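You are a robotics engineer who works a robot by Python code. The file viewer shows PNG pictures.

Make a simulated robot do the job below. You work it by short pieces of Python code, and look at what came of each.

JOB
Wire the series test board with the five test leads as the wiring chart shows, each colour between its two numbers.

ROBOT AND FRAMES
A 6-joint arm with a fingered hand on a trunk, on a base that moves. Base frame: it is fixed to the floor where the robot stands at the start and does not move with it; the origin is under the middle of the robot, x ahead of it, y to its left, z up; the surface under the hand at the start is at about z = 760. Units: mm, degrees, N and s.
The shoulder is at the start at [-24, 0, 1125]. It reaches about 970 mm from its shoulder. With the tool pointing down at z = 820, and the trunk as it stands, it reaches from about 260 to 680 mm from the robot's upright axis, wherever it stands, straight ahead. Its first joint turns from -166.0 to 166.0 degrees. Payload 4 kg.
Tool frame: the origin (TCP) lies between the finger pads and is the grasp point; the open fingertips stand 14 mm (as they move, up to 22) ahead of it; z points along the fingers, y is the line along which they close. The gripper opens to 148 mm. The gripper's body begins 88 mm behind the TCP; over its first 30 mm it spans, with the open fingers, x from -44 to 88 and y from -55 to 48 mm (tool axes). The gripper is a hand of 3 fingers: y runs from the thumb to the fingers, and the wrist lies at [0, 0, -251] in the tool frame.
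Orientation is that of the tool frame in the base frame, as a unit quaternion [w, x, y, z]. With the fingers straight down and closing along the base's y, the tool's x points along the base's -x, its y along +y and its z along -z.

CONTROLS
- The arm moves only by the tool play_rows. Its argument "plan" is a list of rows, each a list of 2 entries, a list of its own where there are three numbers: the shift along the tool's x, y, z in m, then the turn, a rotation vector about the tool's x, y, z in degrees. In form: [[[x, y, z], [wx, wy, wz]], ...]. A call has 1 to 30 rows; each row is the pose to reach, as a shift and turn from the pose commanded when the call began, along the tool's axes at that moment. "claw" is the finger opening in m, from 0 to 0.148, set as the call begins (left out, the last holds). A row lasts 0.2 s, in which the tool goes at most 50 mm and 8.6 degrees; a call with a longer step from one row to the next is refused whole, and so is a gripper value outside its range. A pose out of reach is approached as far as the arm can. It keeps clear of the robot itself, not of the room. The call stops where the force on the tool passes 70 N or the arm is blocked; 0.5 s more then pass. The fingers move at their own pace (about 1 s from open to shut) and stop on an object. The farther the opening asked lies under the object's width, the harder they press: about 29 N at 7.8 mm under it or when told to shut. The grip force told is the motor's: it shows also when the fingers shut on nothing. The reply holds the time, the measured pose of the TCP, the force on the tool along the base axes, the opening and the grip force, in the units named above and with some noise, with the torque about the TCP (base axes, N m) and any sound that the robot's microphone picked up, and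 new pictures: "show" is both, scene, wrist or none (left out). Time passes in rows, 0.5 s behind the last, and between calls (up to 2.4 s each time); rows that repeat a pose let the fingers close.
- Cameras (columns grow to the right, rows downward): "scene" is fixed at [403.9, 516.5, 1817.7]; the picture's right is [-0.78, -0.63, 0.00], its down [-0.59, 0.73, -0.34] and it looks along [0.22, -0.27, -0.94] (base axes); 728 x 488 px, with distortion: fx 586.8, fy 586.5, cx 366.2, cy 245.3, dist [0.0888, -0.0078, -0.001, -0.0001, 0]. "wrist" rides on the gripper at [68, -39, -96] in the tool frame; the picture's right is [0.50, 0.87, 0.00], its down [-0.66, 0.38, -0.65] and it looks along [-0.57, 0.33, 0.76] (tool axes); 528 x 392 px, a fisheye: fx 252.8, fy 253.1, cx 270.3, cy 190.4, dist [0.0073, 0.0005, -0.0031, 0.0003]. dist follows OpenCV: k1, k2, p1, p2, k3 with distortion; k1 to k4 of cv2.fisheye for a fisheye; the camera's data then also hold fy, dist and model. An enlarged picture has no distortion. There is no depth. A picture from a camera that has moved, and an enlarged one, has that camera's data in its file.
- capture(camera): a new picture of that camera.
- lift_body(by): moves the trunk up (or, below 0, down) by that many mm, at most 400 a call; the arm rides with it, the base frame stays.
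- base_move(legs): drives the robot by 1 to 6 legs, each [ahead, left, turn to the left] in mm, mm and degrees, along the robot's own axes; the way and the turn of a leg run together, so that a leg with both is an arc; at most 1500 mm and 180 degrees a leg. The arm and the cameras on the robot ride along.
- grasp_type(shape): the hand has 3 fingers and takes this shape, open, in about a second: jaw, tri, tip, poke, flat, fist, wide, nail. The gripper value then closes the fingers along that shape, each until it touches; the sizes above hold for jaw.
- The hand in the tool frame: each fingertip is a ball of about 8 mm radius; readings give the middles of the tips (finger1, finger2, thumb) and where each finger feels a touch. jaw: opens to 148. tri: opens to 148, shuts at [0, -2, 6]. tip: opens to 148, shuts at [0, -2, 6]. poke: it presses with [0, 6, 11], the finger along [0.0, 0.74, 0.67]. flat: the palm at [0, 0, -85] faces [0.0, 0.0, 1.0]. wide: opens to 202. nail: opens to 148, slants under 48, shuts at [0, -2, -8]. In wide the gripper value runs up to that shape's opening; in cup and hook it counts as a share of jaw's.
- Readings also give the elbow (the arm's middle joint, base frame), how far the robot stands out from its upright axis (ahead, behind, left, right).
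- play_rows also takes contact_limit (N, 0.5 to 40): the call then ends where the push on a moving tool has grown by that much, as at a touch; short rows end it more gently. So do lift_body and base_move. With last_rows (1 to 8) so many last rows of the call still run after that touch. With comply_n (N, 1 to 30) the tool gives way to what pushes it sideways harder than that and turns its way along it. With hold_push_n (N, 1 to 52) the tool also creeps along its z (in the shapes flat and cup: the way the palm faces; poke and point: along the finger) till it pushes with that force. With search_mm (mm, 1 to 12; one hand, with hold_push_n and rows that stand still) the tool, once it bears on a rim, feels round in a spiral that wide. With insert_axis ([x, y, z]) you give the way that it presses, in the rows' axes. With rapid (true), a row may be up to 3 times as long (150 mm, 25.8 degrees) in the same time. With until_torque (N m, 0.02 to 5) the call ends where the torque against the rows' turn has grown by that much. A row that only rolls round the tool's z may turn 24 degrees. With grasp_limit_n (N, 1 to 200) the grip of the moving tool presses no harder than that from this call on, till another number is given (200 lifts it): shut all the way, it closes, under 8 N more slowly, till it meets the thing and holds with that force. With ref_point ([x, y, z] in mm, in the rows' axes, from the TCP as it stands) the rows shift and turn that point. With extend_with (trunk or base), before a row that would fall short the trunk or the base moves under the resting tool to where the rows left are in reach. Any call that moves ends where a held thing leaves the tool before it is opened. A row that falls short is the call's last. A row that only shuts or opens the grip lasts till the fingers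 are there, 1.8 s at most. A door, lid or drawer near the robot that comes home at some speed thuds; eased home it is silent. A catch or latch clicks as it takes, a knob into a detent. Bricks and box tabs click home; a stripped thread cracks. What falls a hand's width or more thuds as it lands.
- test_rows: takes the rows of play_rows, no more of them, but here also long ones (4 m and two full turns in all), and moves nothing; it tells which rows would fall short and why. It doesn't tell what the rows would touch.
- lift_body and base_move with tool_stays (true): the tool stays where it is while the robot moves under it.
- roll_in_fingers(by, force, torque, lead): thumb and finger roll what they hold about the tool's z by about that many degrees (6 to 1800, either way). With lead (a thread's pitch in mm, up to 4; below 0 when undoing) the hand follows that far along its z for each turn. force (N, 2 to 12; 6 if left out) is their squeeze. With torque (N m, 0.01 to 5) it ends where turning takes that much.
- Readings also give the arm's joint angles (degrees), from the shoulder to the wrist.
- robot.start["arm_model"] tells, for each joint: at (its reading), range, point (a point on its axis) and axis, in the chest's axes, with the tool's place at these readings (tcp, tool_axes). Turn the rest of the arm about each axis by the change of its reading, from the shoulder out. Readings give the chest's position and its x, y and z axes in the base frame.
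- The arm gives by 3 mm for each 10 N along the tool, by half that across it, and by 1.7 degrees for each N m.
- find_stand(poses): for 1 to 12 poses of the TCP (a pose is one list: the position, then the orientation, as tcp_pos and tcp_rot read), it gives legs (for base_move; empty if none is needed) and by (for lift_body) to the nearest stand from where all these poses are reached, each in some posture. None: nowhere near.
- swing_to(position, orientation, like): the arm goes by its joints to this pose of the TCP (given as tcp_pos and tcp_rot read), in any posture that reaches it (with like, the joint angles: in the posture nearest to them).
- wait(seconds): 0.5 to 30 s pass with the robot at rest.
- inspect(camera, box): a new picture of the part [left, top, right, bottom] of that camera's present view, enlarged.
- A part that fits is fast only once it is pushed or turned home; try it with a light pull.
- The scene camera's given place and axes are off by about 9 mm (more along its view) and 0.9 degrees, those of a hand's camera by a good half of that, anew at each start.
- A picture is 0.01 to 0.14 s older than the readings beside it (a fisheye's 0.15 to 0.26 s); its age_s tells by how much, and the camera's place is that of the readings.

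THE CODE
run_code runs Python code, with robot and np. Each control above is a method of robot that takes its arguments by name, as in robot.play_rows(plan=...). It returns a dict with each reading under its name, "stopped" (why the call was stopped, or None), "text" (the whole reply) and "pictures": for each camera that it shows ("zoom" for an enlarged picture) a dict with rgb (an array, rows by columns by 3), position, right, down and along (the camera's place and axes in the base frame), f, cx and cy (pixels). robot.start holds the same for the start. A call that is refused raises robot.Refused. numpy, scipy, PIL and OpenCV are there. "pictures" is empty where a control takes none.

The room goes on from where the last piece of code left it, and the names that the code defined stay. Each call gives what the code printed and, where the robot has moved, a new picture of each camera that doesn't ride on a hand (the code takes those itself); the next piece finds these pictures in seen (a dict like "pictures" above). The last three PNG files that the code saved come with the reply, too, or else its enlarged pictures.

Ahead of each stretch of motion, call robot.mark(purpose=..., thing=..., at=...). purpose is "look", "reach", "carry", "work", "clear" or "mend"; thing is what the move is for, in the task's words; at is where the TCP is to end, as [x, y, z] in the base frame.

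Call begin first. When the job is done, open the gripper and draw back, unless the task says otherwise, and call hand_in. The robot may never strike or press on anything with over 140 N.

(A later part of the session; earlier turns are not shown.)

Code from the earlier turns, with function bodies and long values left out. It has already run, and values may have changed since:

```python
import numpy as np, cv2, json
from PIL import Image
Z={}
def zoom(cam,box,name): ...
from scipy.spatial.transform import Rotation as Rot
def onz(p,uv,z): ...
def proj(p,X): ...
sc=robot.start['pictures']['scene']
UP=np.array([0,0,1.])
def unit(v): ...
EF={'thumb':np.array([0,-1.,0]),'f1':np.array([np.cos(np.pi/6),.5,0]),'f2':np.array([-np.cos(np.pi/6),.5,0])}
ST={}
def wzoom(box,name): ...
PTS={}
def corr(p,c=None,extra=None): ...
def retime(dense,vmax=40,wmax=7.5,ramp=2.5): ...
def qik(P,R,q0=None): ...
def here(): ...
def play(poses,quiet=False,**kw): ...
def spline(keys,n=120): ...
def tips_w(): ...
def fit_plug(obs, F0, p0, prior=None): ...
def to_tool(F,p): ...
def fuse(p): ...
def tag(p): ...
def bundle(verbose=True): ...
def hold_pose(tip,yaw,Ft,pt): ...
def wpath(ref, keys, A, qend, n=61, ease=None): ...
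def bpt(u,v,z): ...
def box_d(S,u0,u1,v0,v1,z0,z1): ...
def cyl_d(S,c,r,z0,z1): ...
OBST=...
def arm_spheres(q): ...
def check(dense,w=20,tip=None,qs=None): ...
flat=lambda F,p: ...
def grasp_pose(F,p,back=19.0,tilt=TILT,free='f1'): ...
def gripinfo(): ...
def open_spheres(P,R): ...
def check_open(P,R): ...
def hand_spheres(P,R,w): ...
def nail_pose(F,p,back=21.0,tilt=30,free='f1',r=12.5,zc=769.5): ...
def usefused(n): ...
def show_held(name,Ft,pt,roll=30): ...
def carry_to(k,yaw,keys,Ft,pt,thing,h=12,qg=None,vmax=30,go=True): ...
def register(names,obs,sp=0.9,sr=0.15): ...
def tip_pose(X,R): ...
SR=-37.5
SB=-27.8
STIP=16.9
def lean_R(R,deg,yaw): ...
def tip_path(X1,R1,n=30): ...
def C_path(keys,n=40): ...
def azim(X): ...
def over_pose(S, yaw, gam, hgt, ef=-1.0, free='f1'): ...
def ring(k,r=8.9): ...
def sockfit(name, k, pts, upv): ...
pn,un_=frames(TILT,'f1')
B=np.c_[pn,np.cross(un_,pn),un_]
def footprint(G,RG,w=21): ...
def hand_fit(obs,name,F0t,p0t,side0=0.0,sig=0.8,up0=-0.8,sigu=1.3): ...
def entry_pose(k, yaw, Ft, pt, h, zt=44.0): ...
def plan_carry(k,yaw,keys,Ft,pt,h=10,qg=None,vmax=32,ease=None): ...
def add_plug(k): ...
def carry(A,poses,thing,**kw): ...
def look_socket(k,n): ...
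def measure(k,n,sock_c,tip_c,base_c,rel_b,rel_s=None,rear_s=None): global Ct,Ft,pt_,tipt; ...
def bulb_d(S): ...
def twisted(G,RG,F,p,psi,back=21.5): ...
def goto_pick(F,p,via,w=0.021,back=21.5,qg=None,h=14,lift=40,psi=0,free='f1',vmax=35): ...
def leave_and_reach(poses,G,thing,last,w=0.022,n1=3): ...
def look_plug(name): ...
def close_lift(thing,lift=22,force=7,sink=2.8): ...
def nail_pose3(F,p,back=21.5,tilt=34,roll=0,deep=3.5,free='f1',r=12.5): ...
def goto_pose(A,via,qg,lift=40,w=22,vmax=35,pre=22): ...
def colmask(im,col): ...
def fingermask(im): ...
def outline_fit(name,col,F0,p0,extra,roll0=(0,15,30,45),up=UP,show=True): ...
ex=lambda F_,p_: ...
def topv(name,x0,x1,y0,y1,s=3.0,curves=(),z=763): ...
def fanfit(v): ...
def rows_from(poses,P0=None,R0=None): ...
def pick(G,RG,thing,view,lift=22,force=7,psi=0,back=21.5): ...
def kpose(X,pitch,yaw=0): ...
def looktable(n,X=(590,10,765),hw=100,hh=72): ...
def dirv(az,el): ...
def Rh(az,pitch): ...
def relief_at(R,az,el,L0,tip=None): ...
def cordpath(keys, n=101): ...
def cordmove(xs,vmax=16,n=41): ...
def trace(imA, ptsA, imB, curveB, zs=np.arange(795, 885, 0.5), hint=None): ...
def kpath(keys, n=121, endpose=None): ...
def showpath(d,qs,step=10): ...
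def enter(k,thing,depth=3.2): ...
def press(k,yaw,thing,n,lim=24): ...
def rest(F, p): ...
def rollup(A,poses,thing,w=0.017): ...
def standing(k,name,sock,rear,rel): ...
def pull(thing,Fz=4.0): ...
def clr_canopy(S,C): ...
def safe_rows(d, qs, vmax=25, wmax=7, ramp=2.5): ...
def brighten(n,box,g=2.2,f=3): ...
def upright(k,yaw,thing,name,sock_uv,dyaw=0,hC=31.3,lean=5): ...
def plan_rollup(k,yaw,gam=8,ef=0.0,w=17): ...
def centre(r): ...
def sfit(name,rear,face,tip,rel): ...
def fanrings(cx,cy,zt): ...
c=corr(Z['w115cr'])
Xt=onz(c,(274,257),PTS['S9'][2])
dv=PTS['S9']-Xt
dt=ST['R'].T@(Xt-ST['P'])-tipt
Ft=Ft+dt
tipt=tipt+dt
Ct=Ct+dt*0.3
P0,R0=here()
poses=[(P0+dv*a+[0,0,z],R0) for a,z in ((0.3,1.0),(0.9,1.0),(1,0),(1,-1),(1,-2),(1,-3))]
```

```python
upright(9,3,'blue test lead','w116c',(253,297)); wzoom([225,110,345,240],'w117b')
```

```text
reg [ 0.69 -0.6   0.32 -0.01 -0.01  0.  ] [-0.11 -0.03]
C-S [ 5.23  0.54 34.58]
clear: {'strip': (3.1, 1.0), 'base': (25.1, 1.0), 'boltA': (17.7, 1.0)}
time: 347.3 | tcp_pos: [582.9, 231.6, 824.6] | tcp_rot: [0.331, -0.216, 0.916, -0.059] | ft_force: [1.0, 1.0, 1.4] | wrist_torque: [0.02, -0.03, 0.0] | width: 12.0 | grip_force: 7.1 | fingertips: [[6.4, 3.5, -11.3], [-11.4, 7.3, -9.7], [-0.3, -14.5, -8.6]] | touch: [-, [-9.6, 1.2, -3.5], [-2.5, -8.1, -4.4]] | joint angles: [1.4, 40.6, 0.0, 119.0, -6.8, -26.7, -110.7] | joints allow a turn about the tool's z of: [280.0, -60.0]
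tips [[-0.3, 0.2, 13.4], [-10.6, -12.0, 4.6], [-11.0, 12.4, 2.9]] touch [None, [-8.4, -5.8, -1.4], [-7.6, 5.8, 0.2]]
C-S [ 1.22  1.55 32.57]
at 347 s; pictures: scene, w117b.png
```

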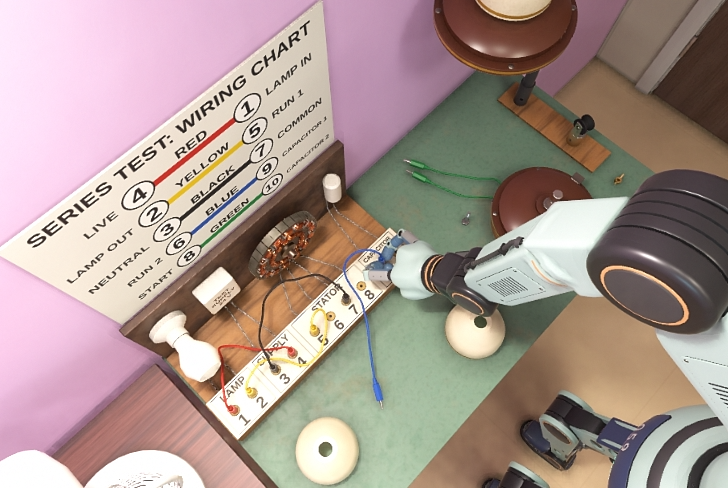

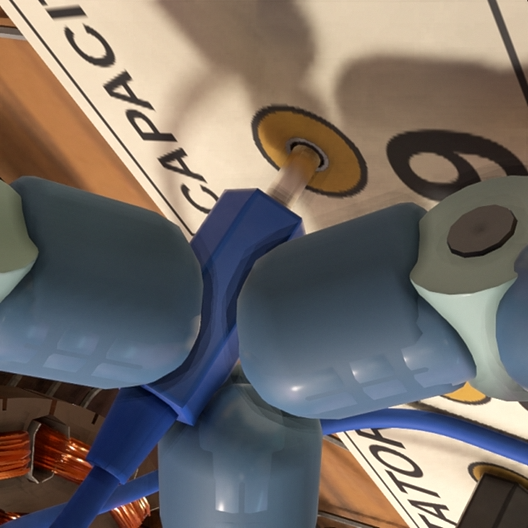

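```python
register(['w117b'],[('w117b','S9',(306,155))]); usefused('w117br')
A,poses=plan_rollup(9,0,9,ef=0.3); rollup(A,poses,'blue test lead'); wzoom([225,110,345,240],'w118b')
```

```text
reg [-0.04 -0.57 -0.62 -0.01  0.   -0.  ] [ 0.  -0.2]
[   0.53   42.97    0.     94.96    0.35   25.49 -120.82] 0.0
clear: {'strip': (0.1, 0.0), 'base': (22.1, 0.0), 'boltA': (17.7, 0.0), 'plug7': (33.8, 0.75), 'root7': (28.5, 0.62)}
clear: {'strip': (8.4, 0.0), 'base': (30.4, 0.0), 'plug7': (30.3, 0.0), 'root7': (29.5, 0.0)}
9 rows, least |q6| 3.7 every row is in reach
rolled [-0.13  0.13 -2.2 ] None [-0.2, 0.0, 0.3] [[12.8, 8.0, -9.1], [-14.4, 7.4, -9.3], [0.5, -16.4, -8.1]] None
at 350 s; pictures: scene, w118b.png
```

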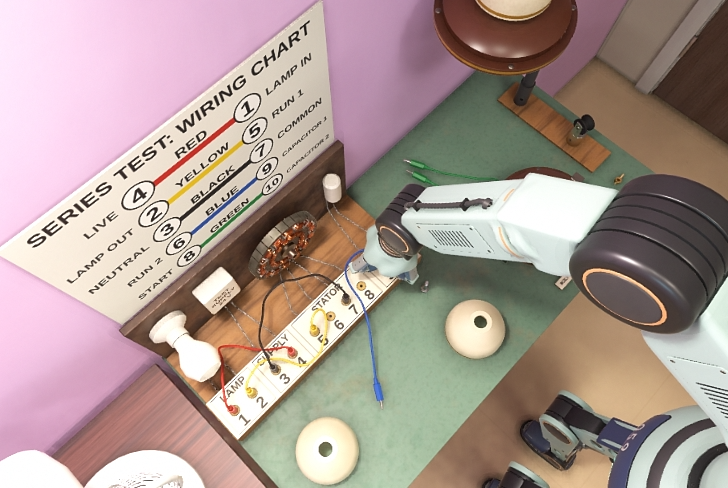

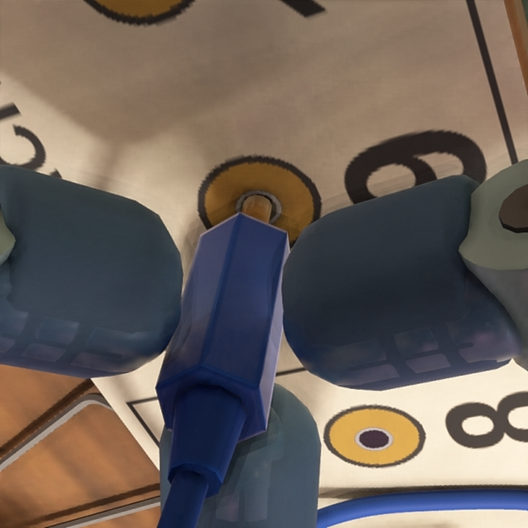

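```python
off=standing(9,'w118b',(259,208),(212,403),(195,477)); usefused('w118br')
def centred_press(k,yaw,thing,n,off):
    P0,R0=here(); off=np.r_[off[:2],0]
    if np.linalg.norm(off)>1.5:
        robot.mark(purpose='reach',thing=thing,at=(P0+off*1.15).round().tolist())
        play([(P0+off*1.15*t,R0) for t in (0.5,1)],quiet=True); Pn=P0+off*1.15
    else: Pn=P0
    r=play([here()]*2,claw=0.0,grasp_limit_n=9,quiet=True); cc=centre(r); print('grip',r['grip_force'],r['ft_force'],'centre',cc.round(1))
    if cc[:2]@EF['f1'][:2]<-3.2 or np.linalg.norm(cc[:2])>4: print('CHECK'); wzoom([225,110,345,240],'w%s'%n); return None
    dv=PTS['S%d'%k]-(Pn+R0@np.r_[cc[:2],-8]); dv[2]=0; print('to upright',dv)
    if np.linalg.norm(dv)>1.2:
        P1,R1=here(); robot.mark(purpose='work',thing=thing,at=(P1+dv).round().tolist()); play([(P1+dv*t,R1) for t in (0.4,1)],quiet=True)
    return press(k,yaw,thing,n)
r=centred_press(9,0,'blue test lead',119,off)
```

```text
reg [ 0.06 -0.8  -0.49 -0.01 -0.    0.  ] [-0.1  -0.22]
res [-0.2  1.1  0.2 -0.9  0.  -0.1 -0. ] sd [0.33 0.39 0.79] [1.17 1.  ]
face h 9.4 lean [ 1.3 -2.4] off-centre tool [-0.5 -1.4] world [ 1.1 -1.   0.2] along f1 -1.1
grip 8.8 [-1.6, 0.4, -0.1] centre [ 0.5 -0.9 12. ]
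to upright [0.32 1.49 0.  ]
grip 26.1 [-3.1, 0.0, 0.1] [[9.9, 6.8, -8.3], [-9.5, 4.4, -8.7], [-0.1, -11.2, -9.1]]
time: 354.6 | tcp_pos: [583.1, 228.1, 807.9] | tcp_rot: [0.078, -0.259, 0.963, -0.021] | ft_force: [0.8, -0.5, 16.4] | wrist_torque: [-0.01, 0.14, 0.04] | width: 8.8 | grip_force: 25.4 | fingertips: [[10.7, 5.7, -9.5], [-9.7, 4.5, -9.8], [0.1, -11.1, -9.8]] | touch: [[4.7, 2.3, -3.2], [-5.5, 1.7, -5.9], [-0.2, -6.1, -6.2]] | joint angles: [0.4, 44.7, 0.0, 94.8, 0.5, 23.8, -121.0] | joints allow a turn about the tool's z of: [290.0, -50.0] | heard: snap
went [ -0.7   0.1 -14.4] above panel 8.046771743706586
at 355 s; pictures: scene, w119.png
```

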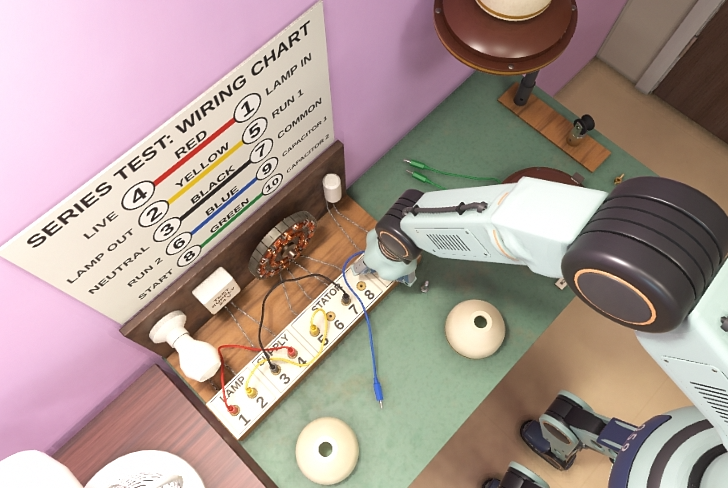

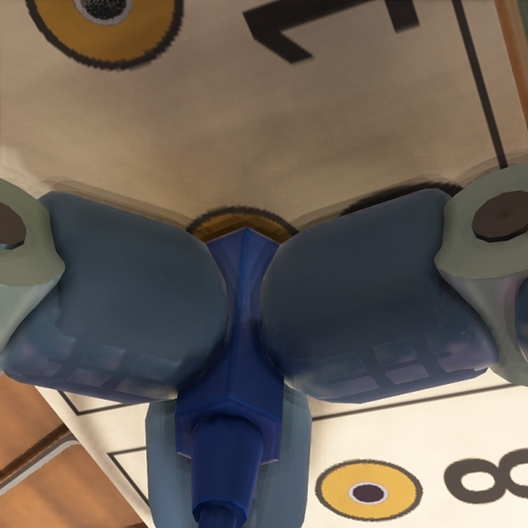

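```python
pull('blue test lead',3.5); add_plug(9); OBST['root9']=lambda S:cyl_d(S,PTS['S9'],2.0,838,856)
zoom('scene',[345,362,411,410],'s120')
```

```text
pull 13.5 [2.0, 2.2, -5.2] moved [ 0.6 -0.5  2. ] 25.7 ['mean force: [1.59, 1.51, -4.89]']
at 356 s; pictures: scene, s120.png
```

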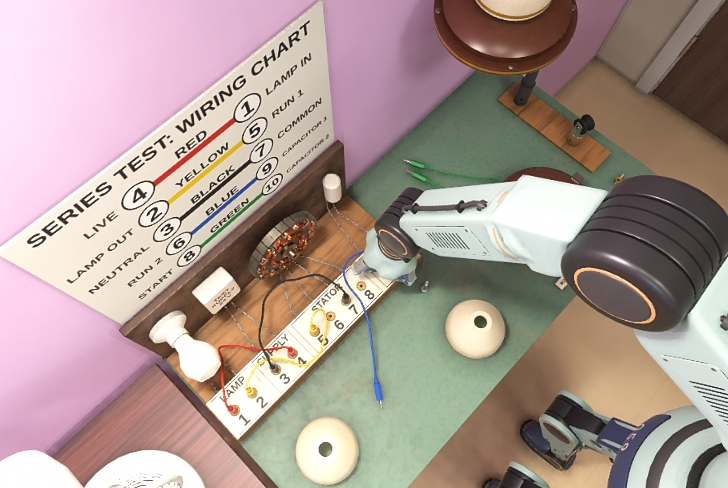

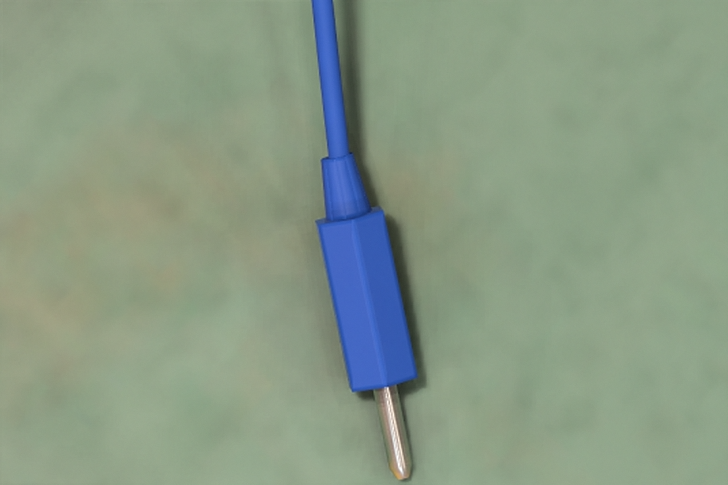

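```python
F,p=sfit('s120',(350,215),(383,384),(404,479),(337,157)); p=unit(np.r_[p[:2],0]); print(F,np.degrees(np.arctan2(p[1],p[0])))
G,RG,poses=goto_pick(F,p,via=[(0.3,(562,238,888)),(0.62,(485,330,850))],qg=[-10,59,0,79,30,66,-80],lift=50,h=13)
r=leave_and_reach(poses,G,'blue test lead','blue test lead'); look_plug('w121')
```

```text
res [ 0.1  1.4 -0.3 -0.1  0.2  0.3  0.1 -1.5  0.   0. ] sd [0.22 0.23 0.5 ] [0.56 0.57]
[444.67 409.31 765.49] 139.82749380393858
goal joints [ -8.07  54.95   0.    86.52  28.15  58.29 -92.42] 0.0
clear: {'table': (10.4, 1.0), 'strip': (26.9, 1.0), 'base': (32.0, 1.0), 'plug9': (14.6, 0.0), 'root9': (8.2, 0.0)}
clear: {'table': (-2.6, 0.0), 'strip': (25.0, 0.0), 'base': (28.2, 0.0)}
13 every row is in reach
time: 360.4 | tcp_pos: [454.1, 401.8, 783.9] | tcp_rot: [-0.24, 0.084, 0.952, 0.169] | ft_force: [-0.6, 0.2, -0.8] | wrist_torque: [0.02, 0.0, 0.01] | width: 22.9 | grip_force: 0.0 | fingertips: [[17.0, 10.3, -7.7], [-16.9, 8.7, -8.1], [-0.1, -18.4, -8.1]] | joint angles: [-8.0, 54.6, 0.0, 86.4, 27.9, 58.8, -92.3] | joints allow a turn about the tool's z of: [260.0, -80.0]
hand off goal [ 0.22  0.45 17.61]
at 360 s; pictures: scene, w121.png, w121f.png, fit.png
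```

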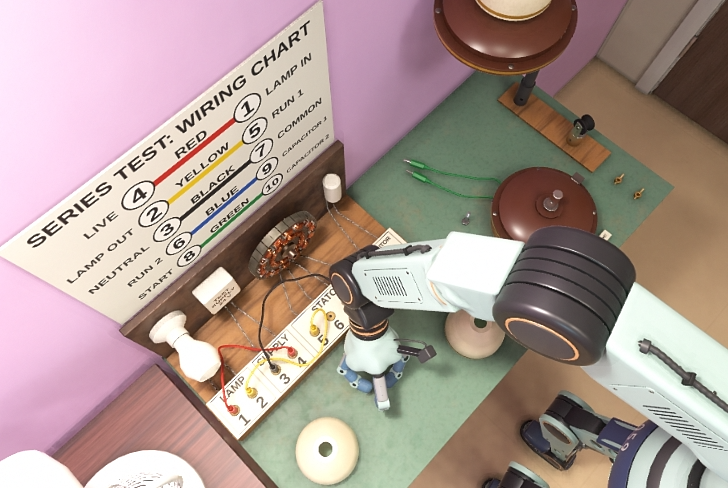

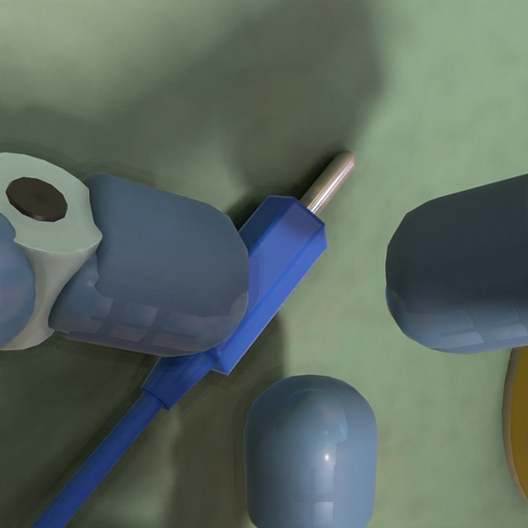

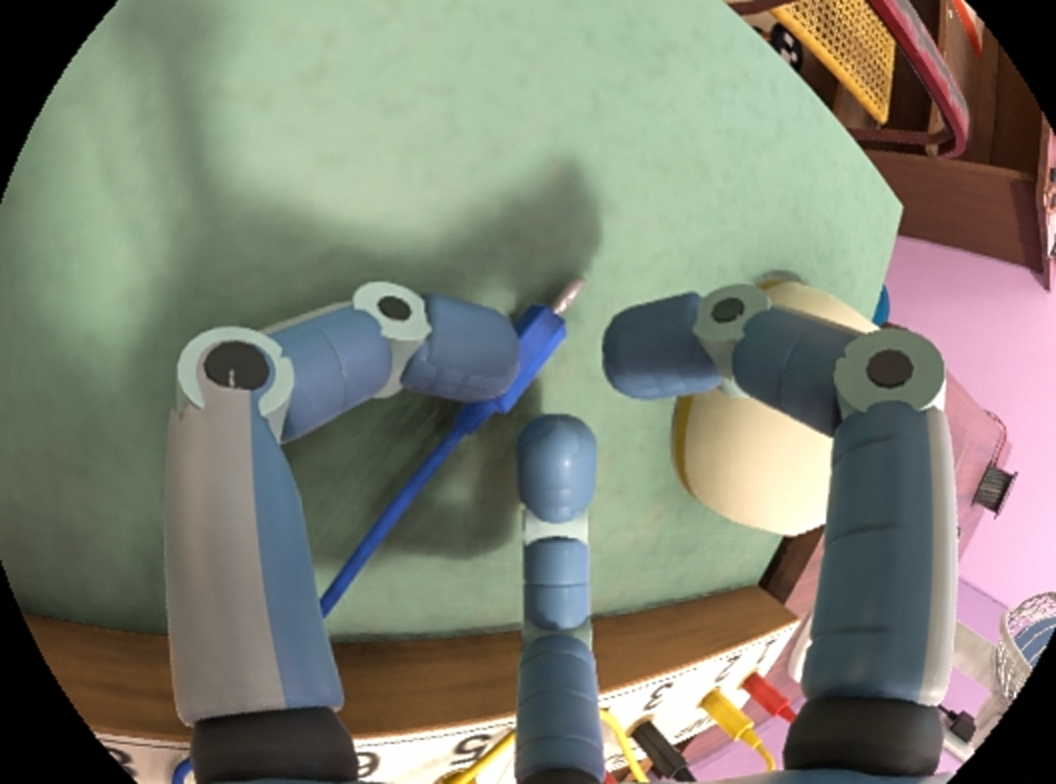

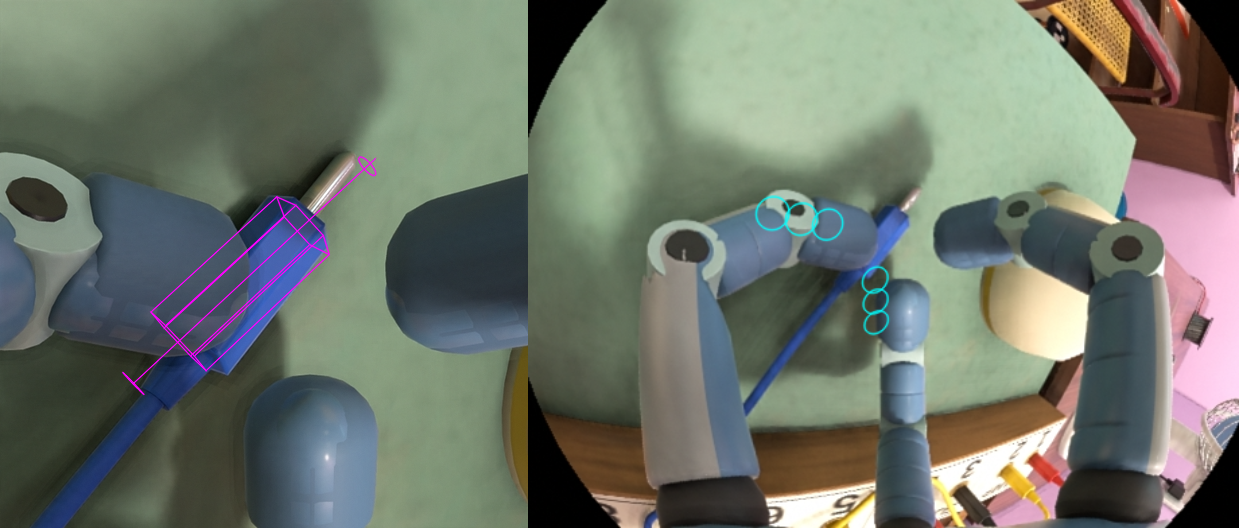

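```python
ow=[('w121',STIP,(352,155)),('w121',SR,(155,397)),('w121',None,(308,208)),('w121',0,(297,222))]
os_=[('s120',STIP,(404,479)),('s120',SB,(350,215)),('s120',SR,(337,157)),('s120',0,(383,384))]
for nm,o,pr in (('wrist+rest',ow,rest),('both+rest',ow+os_,rest),('wrist flat',ow,flat)):
    F1,p1=fit_plug(o,F,p,pr); print(nm,F1.round(1),p1.round(3),'az',np.degrees(np.arctan2(p1[1],p1[0])).round(1),'tip z',(F1+17*p1)[2].round(1),'rear z',(F1+SB*p1)[2].round(1))
zoom('scene',[345,362,411,410],'s121')
```

```text
res [-0.2 -0.1 -0.3  0.2 -0.2  0.3 -0.4 -0.1 -0.2] sd [0.28 0.57 0.85] [1.39 2.17]
wrist+rest [443.8 407.  767.4] [-0.69  0.65 -0.32] az 136.8 tip z 761.9 rear z 776.4
res [ 1.5 -0.9 -0.8  0.6 -1.1  0.4  0.3  1.   0.9 -0.2 -0.3  0.1 -0.1  0.7 -1.6 -0.  -0. ] sd [0.16 0.17 0.32] [0.46 0.95]
both+rest [444.5 409.  764.4] [-0.76  0.62 -0.21] az 140.8 tip z 760.8 rear z 770.3
res [ 2.8 -3.4 -1.8  2.2 -0.5 -0.7  1.1  0.  -0.1] sd [0.25 0.35 0.46] [0.77 0.58]
wrist flat [444.9 408.5 764.5] [-0.86  0.52 -0.  ] az 148.9 tip z 764.5 rear z 764.6
at 360 s; pictures: s121.png
```

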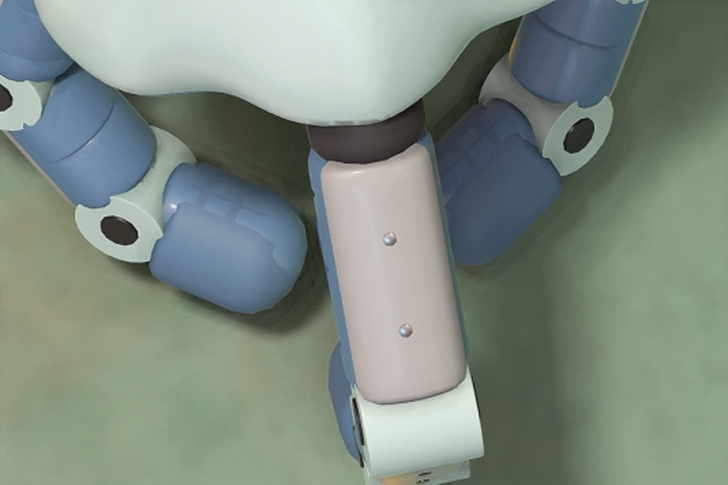

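```python
F1,p1=fit_plug(ow,F,p,rest)
im=Z['w121']['rgb'].astype(float); print(im[300,270],im[250,280],im[300,150],im[460,300])
_cm,_fm=colmask,fingermask
def colmask(im,col):
    f_=im.astype(float)+1; r_,g_,b_=f_[...,0],f_[...,1],f_[...,2]
    if col=='blue': return (b_/g_>1.62)&(b_/r_>1.5)
    if col=='green': return (g_/r_>1.75)&(g_/b_>1.3)
    return _cm(im,col)
c=corr(Z['w121'])
ex_=lambda F,p:np.r_[rest(F,p),(proj(c,F+p*STIP)[0]-(352,155))/1.5]
F2,p2,roll=outline_fit('w121','blue',F1,p1,ex_); print(F2,p2,np.degrees(np.arctan2(p2[1],p2[0])))
```

```text
res [-0.2 -0.1 -0.3  0.2 -0.2  0.3 -0.4 -0.1 -0.2] sd [0.28 0.57 0.85] [1.39 2.17]
[ 68. 101. 189.] [ 72. 100. 174.] [64. 76. 93.] [ 87. 110. 129.]
outline cost 2.2 roll 31 sd [0.21 0.44 0.62] [1.12 1.39]
[444.18 408.47 764.65] [-0.74  0.62 -0.26] 139.82210865734484
at 360 s; pictures: fit.png
```

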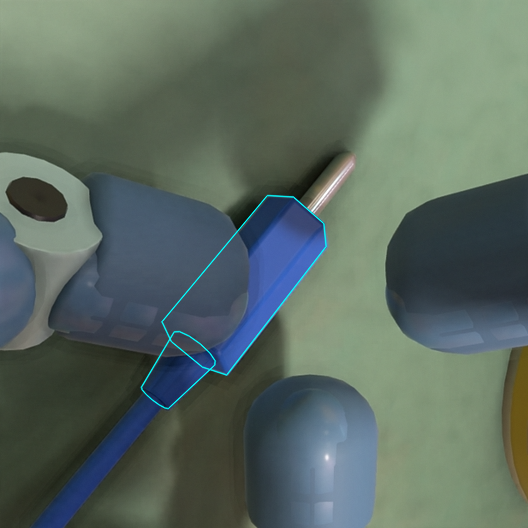

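```python
F,p=F2,p2; G,RG=nail_pose3(F,p,21.5,34,0,3.3); usefused('w121'); up_=unit(UP-(UP@p)*p); print(G-ST['P'])
d=spline([here(),(G+up_*9,Rot.from_rotvec(0.85*Rot.from_matrix(RG@ST['R'].T).as_rotvec()).as_matrix()@ST['R']),(G+up_*4,RG),(G,RG)],40); check(d,22)
poses=retime(d,vmax=4,wmax=4,ramp=1.5)
robot.mark(purpose='reach',thing='blue test lead',at=G.round().tolist())
r=play(poses,contact_limit=2.5,quiet=True); print(len(poses),r['stopped'],r['ft_force'],ST['P']-G)
wzoom([225,110,345,240],'w122')
```

```text
[ -1.06  -1.01 -16.09]
clear: {'table': (2.8, 1.0), 'strip': (27.4, 0.0), 'base': (33.9, 0.0)}
7 None [0.3, -0.2, -1.0] [-1.18  0.78 -0.79]
at 362 s; pictures: scene, w122.png
```

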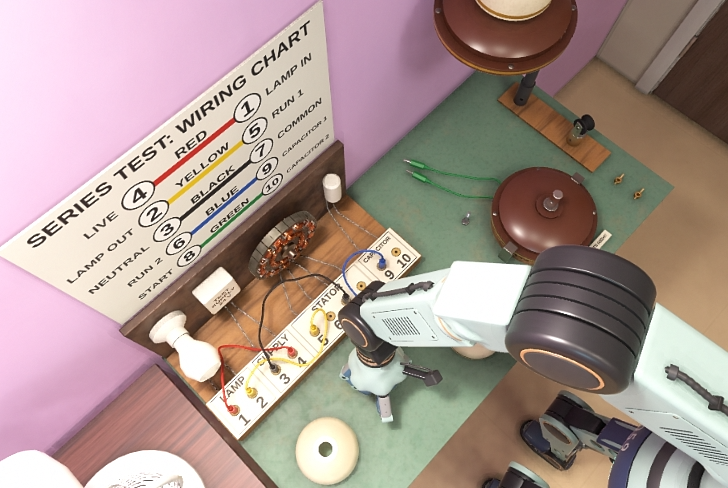

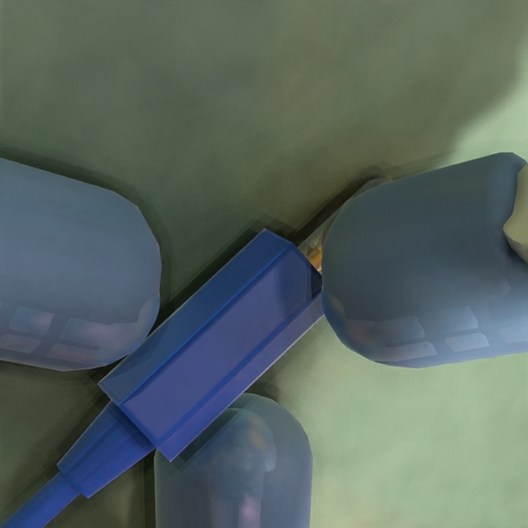

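```python
c=corr(Z['w122'])
ex_=lambda F,p:np.r_[rest(F,p),(proj(c,F+p*SR)[0]-(73,478))/2.5]
F3,p3,roll=outline_fit('w122','blue',F,p,ex_); Pw,Rw=Z['w122']['P'],Z['w122']['R']
print(F3,p3,'in hand',Rw.T@(F3-Pw)@B,Rw.T@p3@B)
F4,p4=fit_plug(ow+[('w122',SR,(73,478)),('w122',SB,(135,422)),('w122',0,(297,262))],F,p,rest); print(F4,p4,'in hand',Rw.T@(F4-Pw)@B,Rw.T@p4@B)
print('nominal',RG.T@(F-G)@B)
```

```text
outline cost 2.0 roll 42 sd [0.18 0.17 0.32] [0.02 0.34]
[444.07 409.29 765.82] [-0.75  0.62 -0.23] in hand [10.08 -0.47  1.6 ] [1.   0.01 0.03]
res [ 1.6 -2.2  1.1  0.8 -0.7  1.1 -0.7 -0.4 -0.1 -1.6 -0.3 -1.   1.3 -0.   0. ] sd [0.27 0.26 0.46] [1.11 1.49]
[444.  408.9 764.9] [-0.76  0.61 -0.23] in hand [10.12 -0.13  0.65] [1.   0.02 0.03]
nominal [11.84  0.   -0.16]
at 362 s; pictures: fit.png
```

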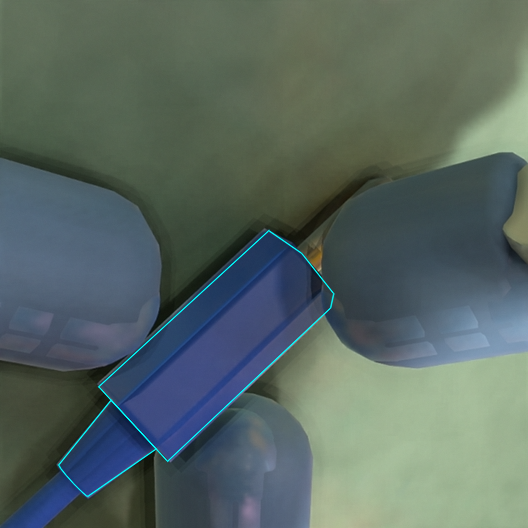

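```python
P0,R0=here(); dv=R0@(B@np.array([-1.7,-0.2,0.8]))
r=play([(P0+dv,R0)],quiet=True) if False else None
r=play([(P0+dv,R0)]*3,claw=0.012,quiet=True); print('closed',r['ft_force'],r['width'],r['grip_force']); gripinfo()
r=play([here()]*2,claw=0.0,grasp_limit_n=7,quiet=True); print('grip',r['ft_force'],r['width'],r['grip_force']); gripinfo()
P0,R0=here(); robot.mark(purpose='carry',thing='blue test lead',at=(P0+[0,0,22]).round().tolist())
r=play([(P0+np.array([6,-5,22])*t,R0) for t in (.14,.4,.73,1)]); gripinfo(); wzoom([225,110,345,240],'w123')
u=proj(corr(sc),np.array([600,330,830.]))[0]; zoom('scene',[int(u[0]-60),int(u[1]-55),int(u[0]+65),int(u[1]+40)],'s123')
```

```text
closed [0.7, -0.7, 0.3] 12.5 6.9
tips [[0.3, -0.1, 15.0], [-10.9, -11.4, 4.2], [-11.0, 12.0, 3.3]] touch [[-0.3, -1.9, 5.2], [-8.5, -4.5, -0.8], [-8.2, 5.7, -1.3]]
grip [-1.2, -0.3, 1.4] 12.1 4.6
tips [[2.9, 0.3, 14.5], [-10.9, -11.4, 4.2], [-11.0, 12.0, 3.3]] touch [[2.0, -1.1, 5.4], [-9.0, -6.0, -1.1], [-9.3, 5.3, -1.7]]
time: 365.0 | tcp_pos: [458.3, 396.9, 790.5] | tcp_rot: [-0.132, 0.086, 0.983, 0.094] | ft_force: [0.2, 0.5, -0.1] | wrist_torque: [0.01, 0.01, -0.01] | width: 12.6 | grip_force: 2.9 | fingertips: [[9.2, 6.2, -10.2], [-11.5, 6.5, -9.6], [-0.3, -14.0, -8.9]] | touch: [-, [-10.7, 2.2, -3.5], [-5.2, -9.4, -4.2]] | joint angles: [-12.0, 47.0, 0.0, 96.8, 19.9, 42.2, -84.2] | joints allow a turn about the tool's z of: [250.0, -80.0]
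tips [[3.5, -0.8, 14.6], [-10.9, -11.4, 4.2], [-11.0, 12.0, 3.3]] touch [None, [-8.7, -7.3, -1.7], [-10.0, 5.5, -1.7]]
at 365 s; pictures: scene, w123.png, s123.png
```

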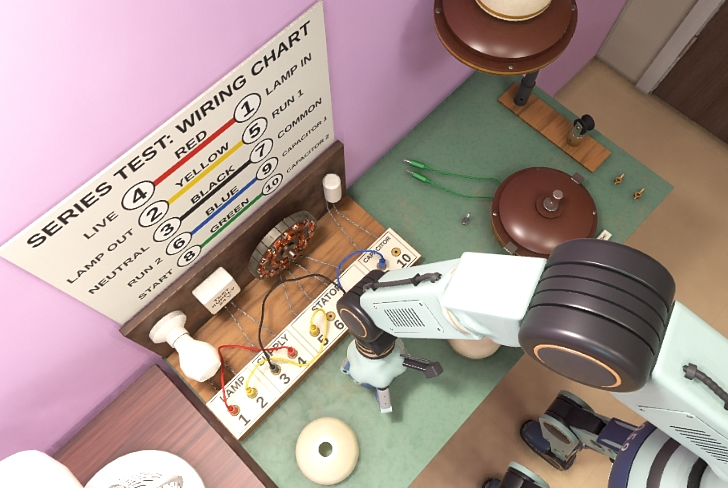

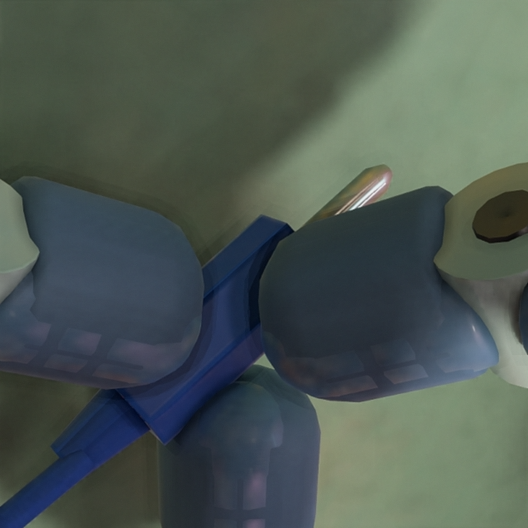

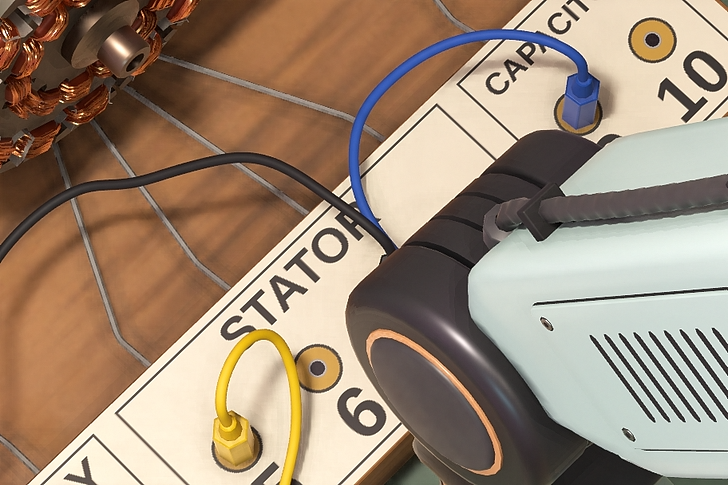

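```python
Ft,pt_=hand_fit([('w123',STIP,(388,170)),('w123',SR,(68,460)),('w123',None,(320,222))],'w123',B@[12,0,0],pn); tipt=Ft+pt_*17; relt=Ft+pt_*SR; Ct=Ft-pt_*22
def clr(P,R,w,keys):
    S_=hand_spheres(P,R,w); return [round(float(OBST[k](S_).min()),1) for k in keys]
ks=['plug5','root5','plug7','root7','plug9','root9','plug4','root4','strip','stator']; print(ks)
for yaw in (-66,-56,-46,-36,-21,-6,9,24,34,44,54,64):
    A=entry_pose(6,yaw,Ft,pt_,-3); S=PTS['S6']; R2=lean_R(A[1],5,yaw); P2=S+[0,0,31.5]-R2@Ct
    B_=over_pose(S,yaw,9,20,ef=0)
    print(yaw,'entry',clr(*A,10,ks),'\n     upright',clr(P2,R2,10,ks),'\n     press',clr(*B_,8,ks[:4]),'open',clr(B_[0]+[0,0,11],B_[1],17,ks[:4]),qik(*A,np.array([-10,45,0,110,20-yaw*1.5,-25,-125.]))[0][4:].round(0))
```

```text
res [-1.5 -1.6 -0.3 -0.3 -1.7  0.1 -0.1 -0.1] sd [0.35 0.37 0.62] [1.41 2.02]
face [11.24  0.14 -1.48] dir [ 1.   -0.01  0.01] angle to z 56.3
['plug5', 'root5', 'plug7', 'root7', 'plug9', 'root9', 'plug4', 'root4', 'strip', 'stator']
-66 entry [2.3, 21.1, 10.0, 14.1, 92.2, 96.3, 27.8, 24.7, 0.0, 51.8] 
     upright [2.5, 19.0, 17.1, 21.4, 98.8, 103.2, 27.7, 28.1, -0.2, 54.3] 
     press [2.1, 11.2, 2.9, 9.0] open [2.3, 8.7, 2.9, 7.5] [ 121.  -59. -165.]
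-56 entry [7.8, 21.8, 6.1, 9.3, 88.1, 92.0, 40.6, 33.9, 0.0, 57.4] 
     upright [8.1, 15.6, 12.5, 16.4, 94.1, 97.6, 40.6, 37.0, -0.2, 60.5] 
     press [7.7, 17.1, -2.8, 2.7] open [7.9, 14.1, -3.0, 1.5] [ 112.  -52. -164.]
-46 entry [12.6, 15.7, 2.3, 4.0, 84.3, 86.3, 49.5, 41.0, 0.0, 64.0] 
     upright [7.1, 9.8, 7.6, 11.3, 88.8, 90.5, 45.0, 37.8, -0.2, 67.8] 
     press [12.6, 22.8, -9.0, -3.8] open [12.8, 19.0, -9.0, -5.0] [ 101.  -46. -161.]
-36 entry [10.6, 9.4, -0.8, -0.8, 80.0, 79.9, 44.6, 38.0, 0.0, 71.6] 
     upright [2.7, 3.3, 2.8, 6.2, 82.9, 82.9, 39.7, 34.2, -0.2, 75.8] 
     press [16.4, 23.6, -10.8, -8.9] open [16.8, 21.7, -10.3, -10.5] [  88.  -41. -157.]
-21 entry [3.7, -0.3, -2.5, -7.4, 73.6, 71.9, 38.6, 32.1, 0.0, 79.3] 
     upright [-3.6, -6.6, -3.1, -1.3, 74.5, 73.5, 35.1, 29.2, -0.2, 86.4] 
     press [9.5, 14.9, -9.2, -4.4] open [10.0, 14.6, -7.8, -3.7] [  64.  -35. -148.]
-6 entry [-1.6, -9.0, -0.5, -8.0, 70.2, 68.2, 36.9, 30.7, 0.0, 86.4] 
     upright [-5.7, -9.4, -4.9, -9.9, 69.3, 67.9, 35.6, 30.4, -0.2, 93.7] 
     press [0.7, 5.4, 0.6, 5.3] open [1.5, 6.0, 1.4, 5.9] [  36.  -32. -137.]
9 entry [-3.3, -7.1, 4.7, 0.5, 63.1, 61.8, 39.2, 36.0, 0.0, 79.1] 
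     upright [-3.4, -0.8, -2.4, -6.0, 68.7, 66.8, 40.5, 38.0, -0.2, 86.1] 
     press [-9.2, -4.4, 9.4, 14.9] open [-7.8, -3.7, 9.8, 14.4] [   7.  -30. -126.]
24 entry [-1.1, -0.4, 11.3, 9.9, 35.7, 31.1, 44.0, 44.6, 0.0, 71.6] 
     upright [3.1, 6.8, 3.5, 3.7, 41.8, 36.2, 47.8, 48.7, -0.2, 75.7] 
     press [-10.8, -9.0, 16.2, 23.5] open [-10.3, -10.5, 16.6, 21.5] [ -23.  -30. -114.]
34 entry [2.5, 4.8, 12.1, 16.1, 20.9, 11.4, 47.5, 50.4, 0.0, 64.3] 
     upright [8.2, 12.1, 7.7, 10.1, 27.2, 16.9, 52.8, 55.8, -0.2, 68.0] 
     press [-8.9, -3.8, 12.5, 22.7] open [-8.9, -4.9, 12.7, 18.9] [ -43.  -31. -105.]
44 entry [6.6, 10.2, 7.2, 22.1, 14.2, -2.8, 51.3, 55.3, 0.0, 57.9] 
     upright [13.3, 17.4, 7.8, 16.1, 19.9, 3.1, 57.7, 62.0, -0.2, 61.0] 
     press [-2.7, 2.7, 7.6, 17.1] open [-3.0, 1.5, 7.8, 14.0] [-63. -32. -97.]
54 entry [10.7, 15.0, 1.6, 20.9, 15.5, 1.3, 55.9, 59.9, 0.0, 52.6] 
     upright [18.0, 22.4, 2.2, 19.1, 20.3, 4.3, 62.8, 67.1, -0.2, 55.0] 
     press [3.0, 9.0, 2.0, 11.2] open [3.0, 7.6, 2.3, 8.6] [-81. -36. -89.]
64 entry [14.3, 18.8, -4.4, 17.8, 26.1, 19.0, 61.0, 65.1, 0.0, 48.6] 
     upright [22.0, 26.5, -4.0, 16.8, 28.9, 19.5, 68.0, 72.4, -0.2, 50.2] 
     press [8.4, 14.9, -4.0, 5.4] open [8.4, 13.1, -3.9, 2.5] [-96. -40. -82.]
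at 365 s; pictures: none, as the robot has not moved
```

```python
import inspect as _ins
r=robot.capture(camera='scene'); Image.fromarray(r['pictures']['scene']['rgb']).resize((1456,976)).save('sc.png')
```

```text
at 365 s; pictures: sc.png
```

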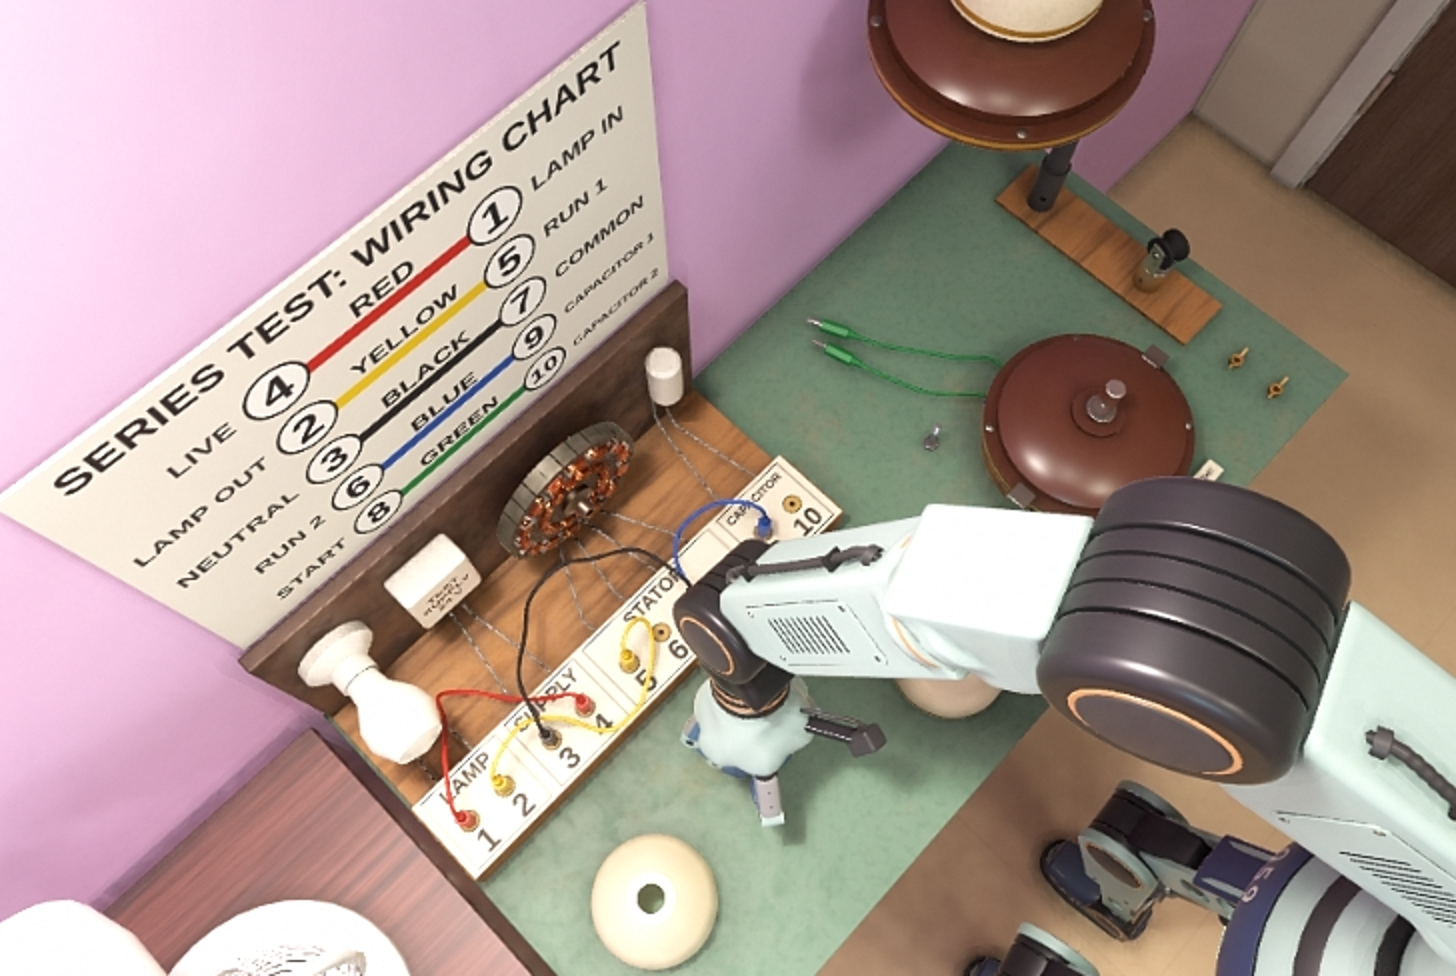

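```python
print(ST['r']['grip_force'],ST['r']['width']); gripinfo()
k=6; yaw=37
A=entry_pose(k,yaw,Ft,pt_,20); qg=ST['q'].copy(); qg[4:]=[-43,-31,-105]; qe,e=qik(*A,qg); print(A[0],qe,e)
q0=ST['q'][4:].copy(); P0=ST['P'].copy()
keys=[(0,q0,P0),(0.18,q0+(qe[4:]-q0)*0.08,P0+[5,-12,75]),(0.40,q0+(qe[4:]-q0)*0.45,[515,345,985]),(0.58,q0+(qe[4:]-q0)*0.8,[585,335,1025]),(0.78,qe[4:],[A[0][0]+14,A[0][1]-4,945]),(1,qe[4:],A[0])]
d,qs=kpath(keys,121,A); showpath(d,qs); check(d,6,tipt,qs)
top9=PTS['S9']+[0,0,56]
print([round(float(np.linalg.norm(P+R@(Ft-pt_*45)-top9))) for P,R in d[::10]])
poses=safe_rows(d,qs,28,7,2.5)
```

```text
2.9 12.6
tips [[3.5, -0.8, 14.6], [-10.9, -11.4, 4.2], [-11.0, 12.0, 3.3]] touch [None, [-8.7, -7.3, -1.7], [-10.0, 5.5, -1.7]]
[600.27 357.94 847.76] [ -2.59  41.28   0.   112.02 -51.84 -29.6  -99.43] 3.1011429942880557e-13
0 [458. 397. 790.] [-12.  47.   0.  97.  20.  42. -84.] pin az 139.0 g [ 0.26  0.   -0.96]
10 [460. 393. 823.] [-12.  41.   0. 101.  18.  41. -85.] pin az 140.0 g [ 0.31  0.03 -0.95]
20 [463. 386. 859.] [-13.  35.   0. 106.  15.  37. -85.] pin az 143.0 g [ 0.4   0.08 -0.91]
30 [473. 373. 905.] [-14.  26.   0. 112.   8.  30. -87.] pin az 148.0 g [ 0.55  0.13 -0.82]
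40 [495. 355. 955.] [-14.  17.   0. 118.  -3.  19. -89.] pin az 156.0 g [ 0.75  0.15 -0.65]
50 [520. 344. 990.] [-13.  13.   0. 123. -15.   8. -92.] pin az 165.0 g [ 0.88  0.12 -0.45]
60 [ 556.  338. 1014.] [-10.  13.   0. 124. -27.  -5. -94.] pin az -178.0 g [ 0.96  0.04 -0.27]
70 [ 586.  335. 1025.] [ -6.  15.   0. 123. -38. -16. -96.] pin az -145.0 g [ 0.99 -0.05 -0.14]
80 [ 603.  342. 1002.] [ -4.  21.   0. 120. -46. -24. -98.] pin az -113.0 g [ 0.99 -0.09 -0.1 ]
90 [613. 352. 959.] [ -2.  28.   0. 117. -51. -29. -99.] pin az -105.0 g [ 0.99 -0.09 -0.09]
100 [614. 355. 922.] [ -2.  33.   0. 115. -52. -30. -99.] pin az -120.0 g [ 0.99 -0.07 -0.13]
110 [610. 357. 886.] [ -3.  37.   0. 113. -52. -30. -99.] pin az -133.0 g [ 0.99 -0.04 -0.16]
120 [600. 358. 848.] [ -3.  41.   0. 112. -52. -30. -99.] pin az -143.0 g [ 0.98 -0.01 -0.21]
clear: {'table': (21.2, 0.0), 'strip': (17.8, 1.0), 'plug5': (18.4, 1.0), 'root5': (10.5, 1.0), 'plug7': (9.3, 0.98), 'root7': (10.2, 0.94), 'root9': (24.2, 1.0)}
[188, 177, 170, 170, 183, 203, 221, 231, 216, 191, 170, 152, 140]
24 rows, least |q6| 2.4 every row is in reach
at 365 s; pictures: scene
```

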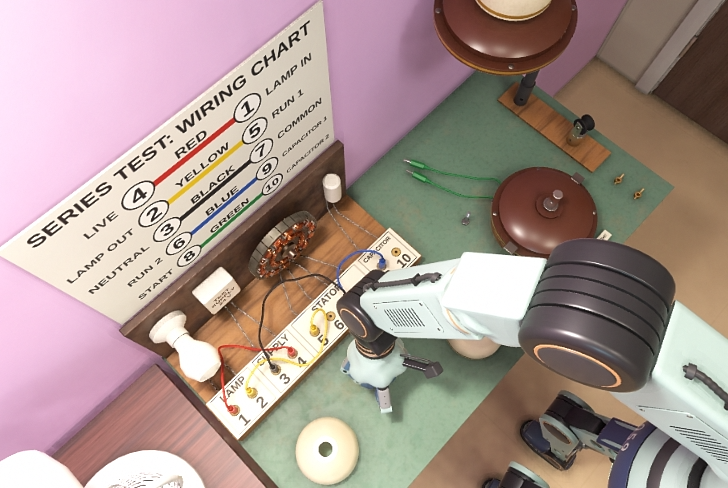

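```python
keys=[(0,q0,P0),(0.18,q0+(qe[4:]-q0)*0.08,P0+[5,-16,75]),(0.40,q0+(qe[4:]-q0)*0.45,[515,330,985]),(0.58,q0+(qe[4:]-q0)*0.8,[588,328,1025]),(0.78,qe[4:],[A[0][0]+14,A[0][1]-4,945]),(1,qe[4:],A[0])]
d,qs=kpath(keys,121,A); check(d,6,tipt,qs)
poses=safe_rows(d,qs,25,6.5,2.5)
r=carry(A,poses,'blue test lead, second plug')
look_socket(6,120)
```

```text
clear: {'table': (21.2, 0.0), 'strip': (17.8, 1.0), 'plug5': (18.4, 1.0), 'root5': (10.5, 1.0), 'plug7': (9.3, 0.98), 'root7': (10.3, 0.94), 'root9': (24.2, 1.0)}
26 rows, least |q6| 2.4 every row is in reach
time: 370.5 | tcp_pos: [602.1, 356.9, 847.5] | tcp_rot: [0.374, -0.517, 0.77, 0.019] | ft_force: [-0.4, 0.2, -0.7] | wrist_torque: [-0.02, -0.02, 0.03] | width: 13.0 | grip_force: 4.1 | fingertips: [[9.2, 6.2, -10.2], [-12.3, 7.2, -10.0], [0.2, -12.8, -9.6]] | touch: [-, [-9.4, 0.2, -3.5], [-4.3, -8.4, -3.8]] | joint angles: [-2.6, 41.5, 0.0, 111.7, -51.5, -29.4, -99.7] | joints allow a turn about the tool's z of: [270.0, -70.0]
tips [[3.5, -0.8, 14.6], [-11.4, -12.4, 4.3], [-10.5, 11.2, 4.5]] touch [None, [-8.6, -4.9, -1.6], [-8.7, 5.1, -1.3]]
off [ 1.83 -1.04 -0.26]
w120b socket predicted at [471.  66.]
w120c socket predicted at [391. 212.]
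at 371 s; pictures: scene, w120b.png, w120c.png, s120.png
```

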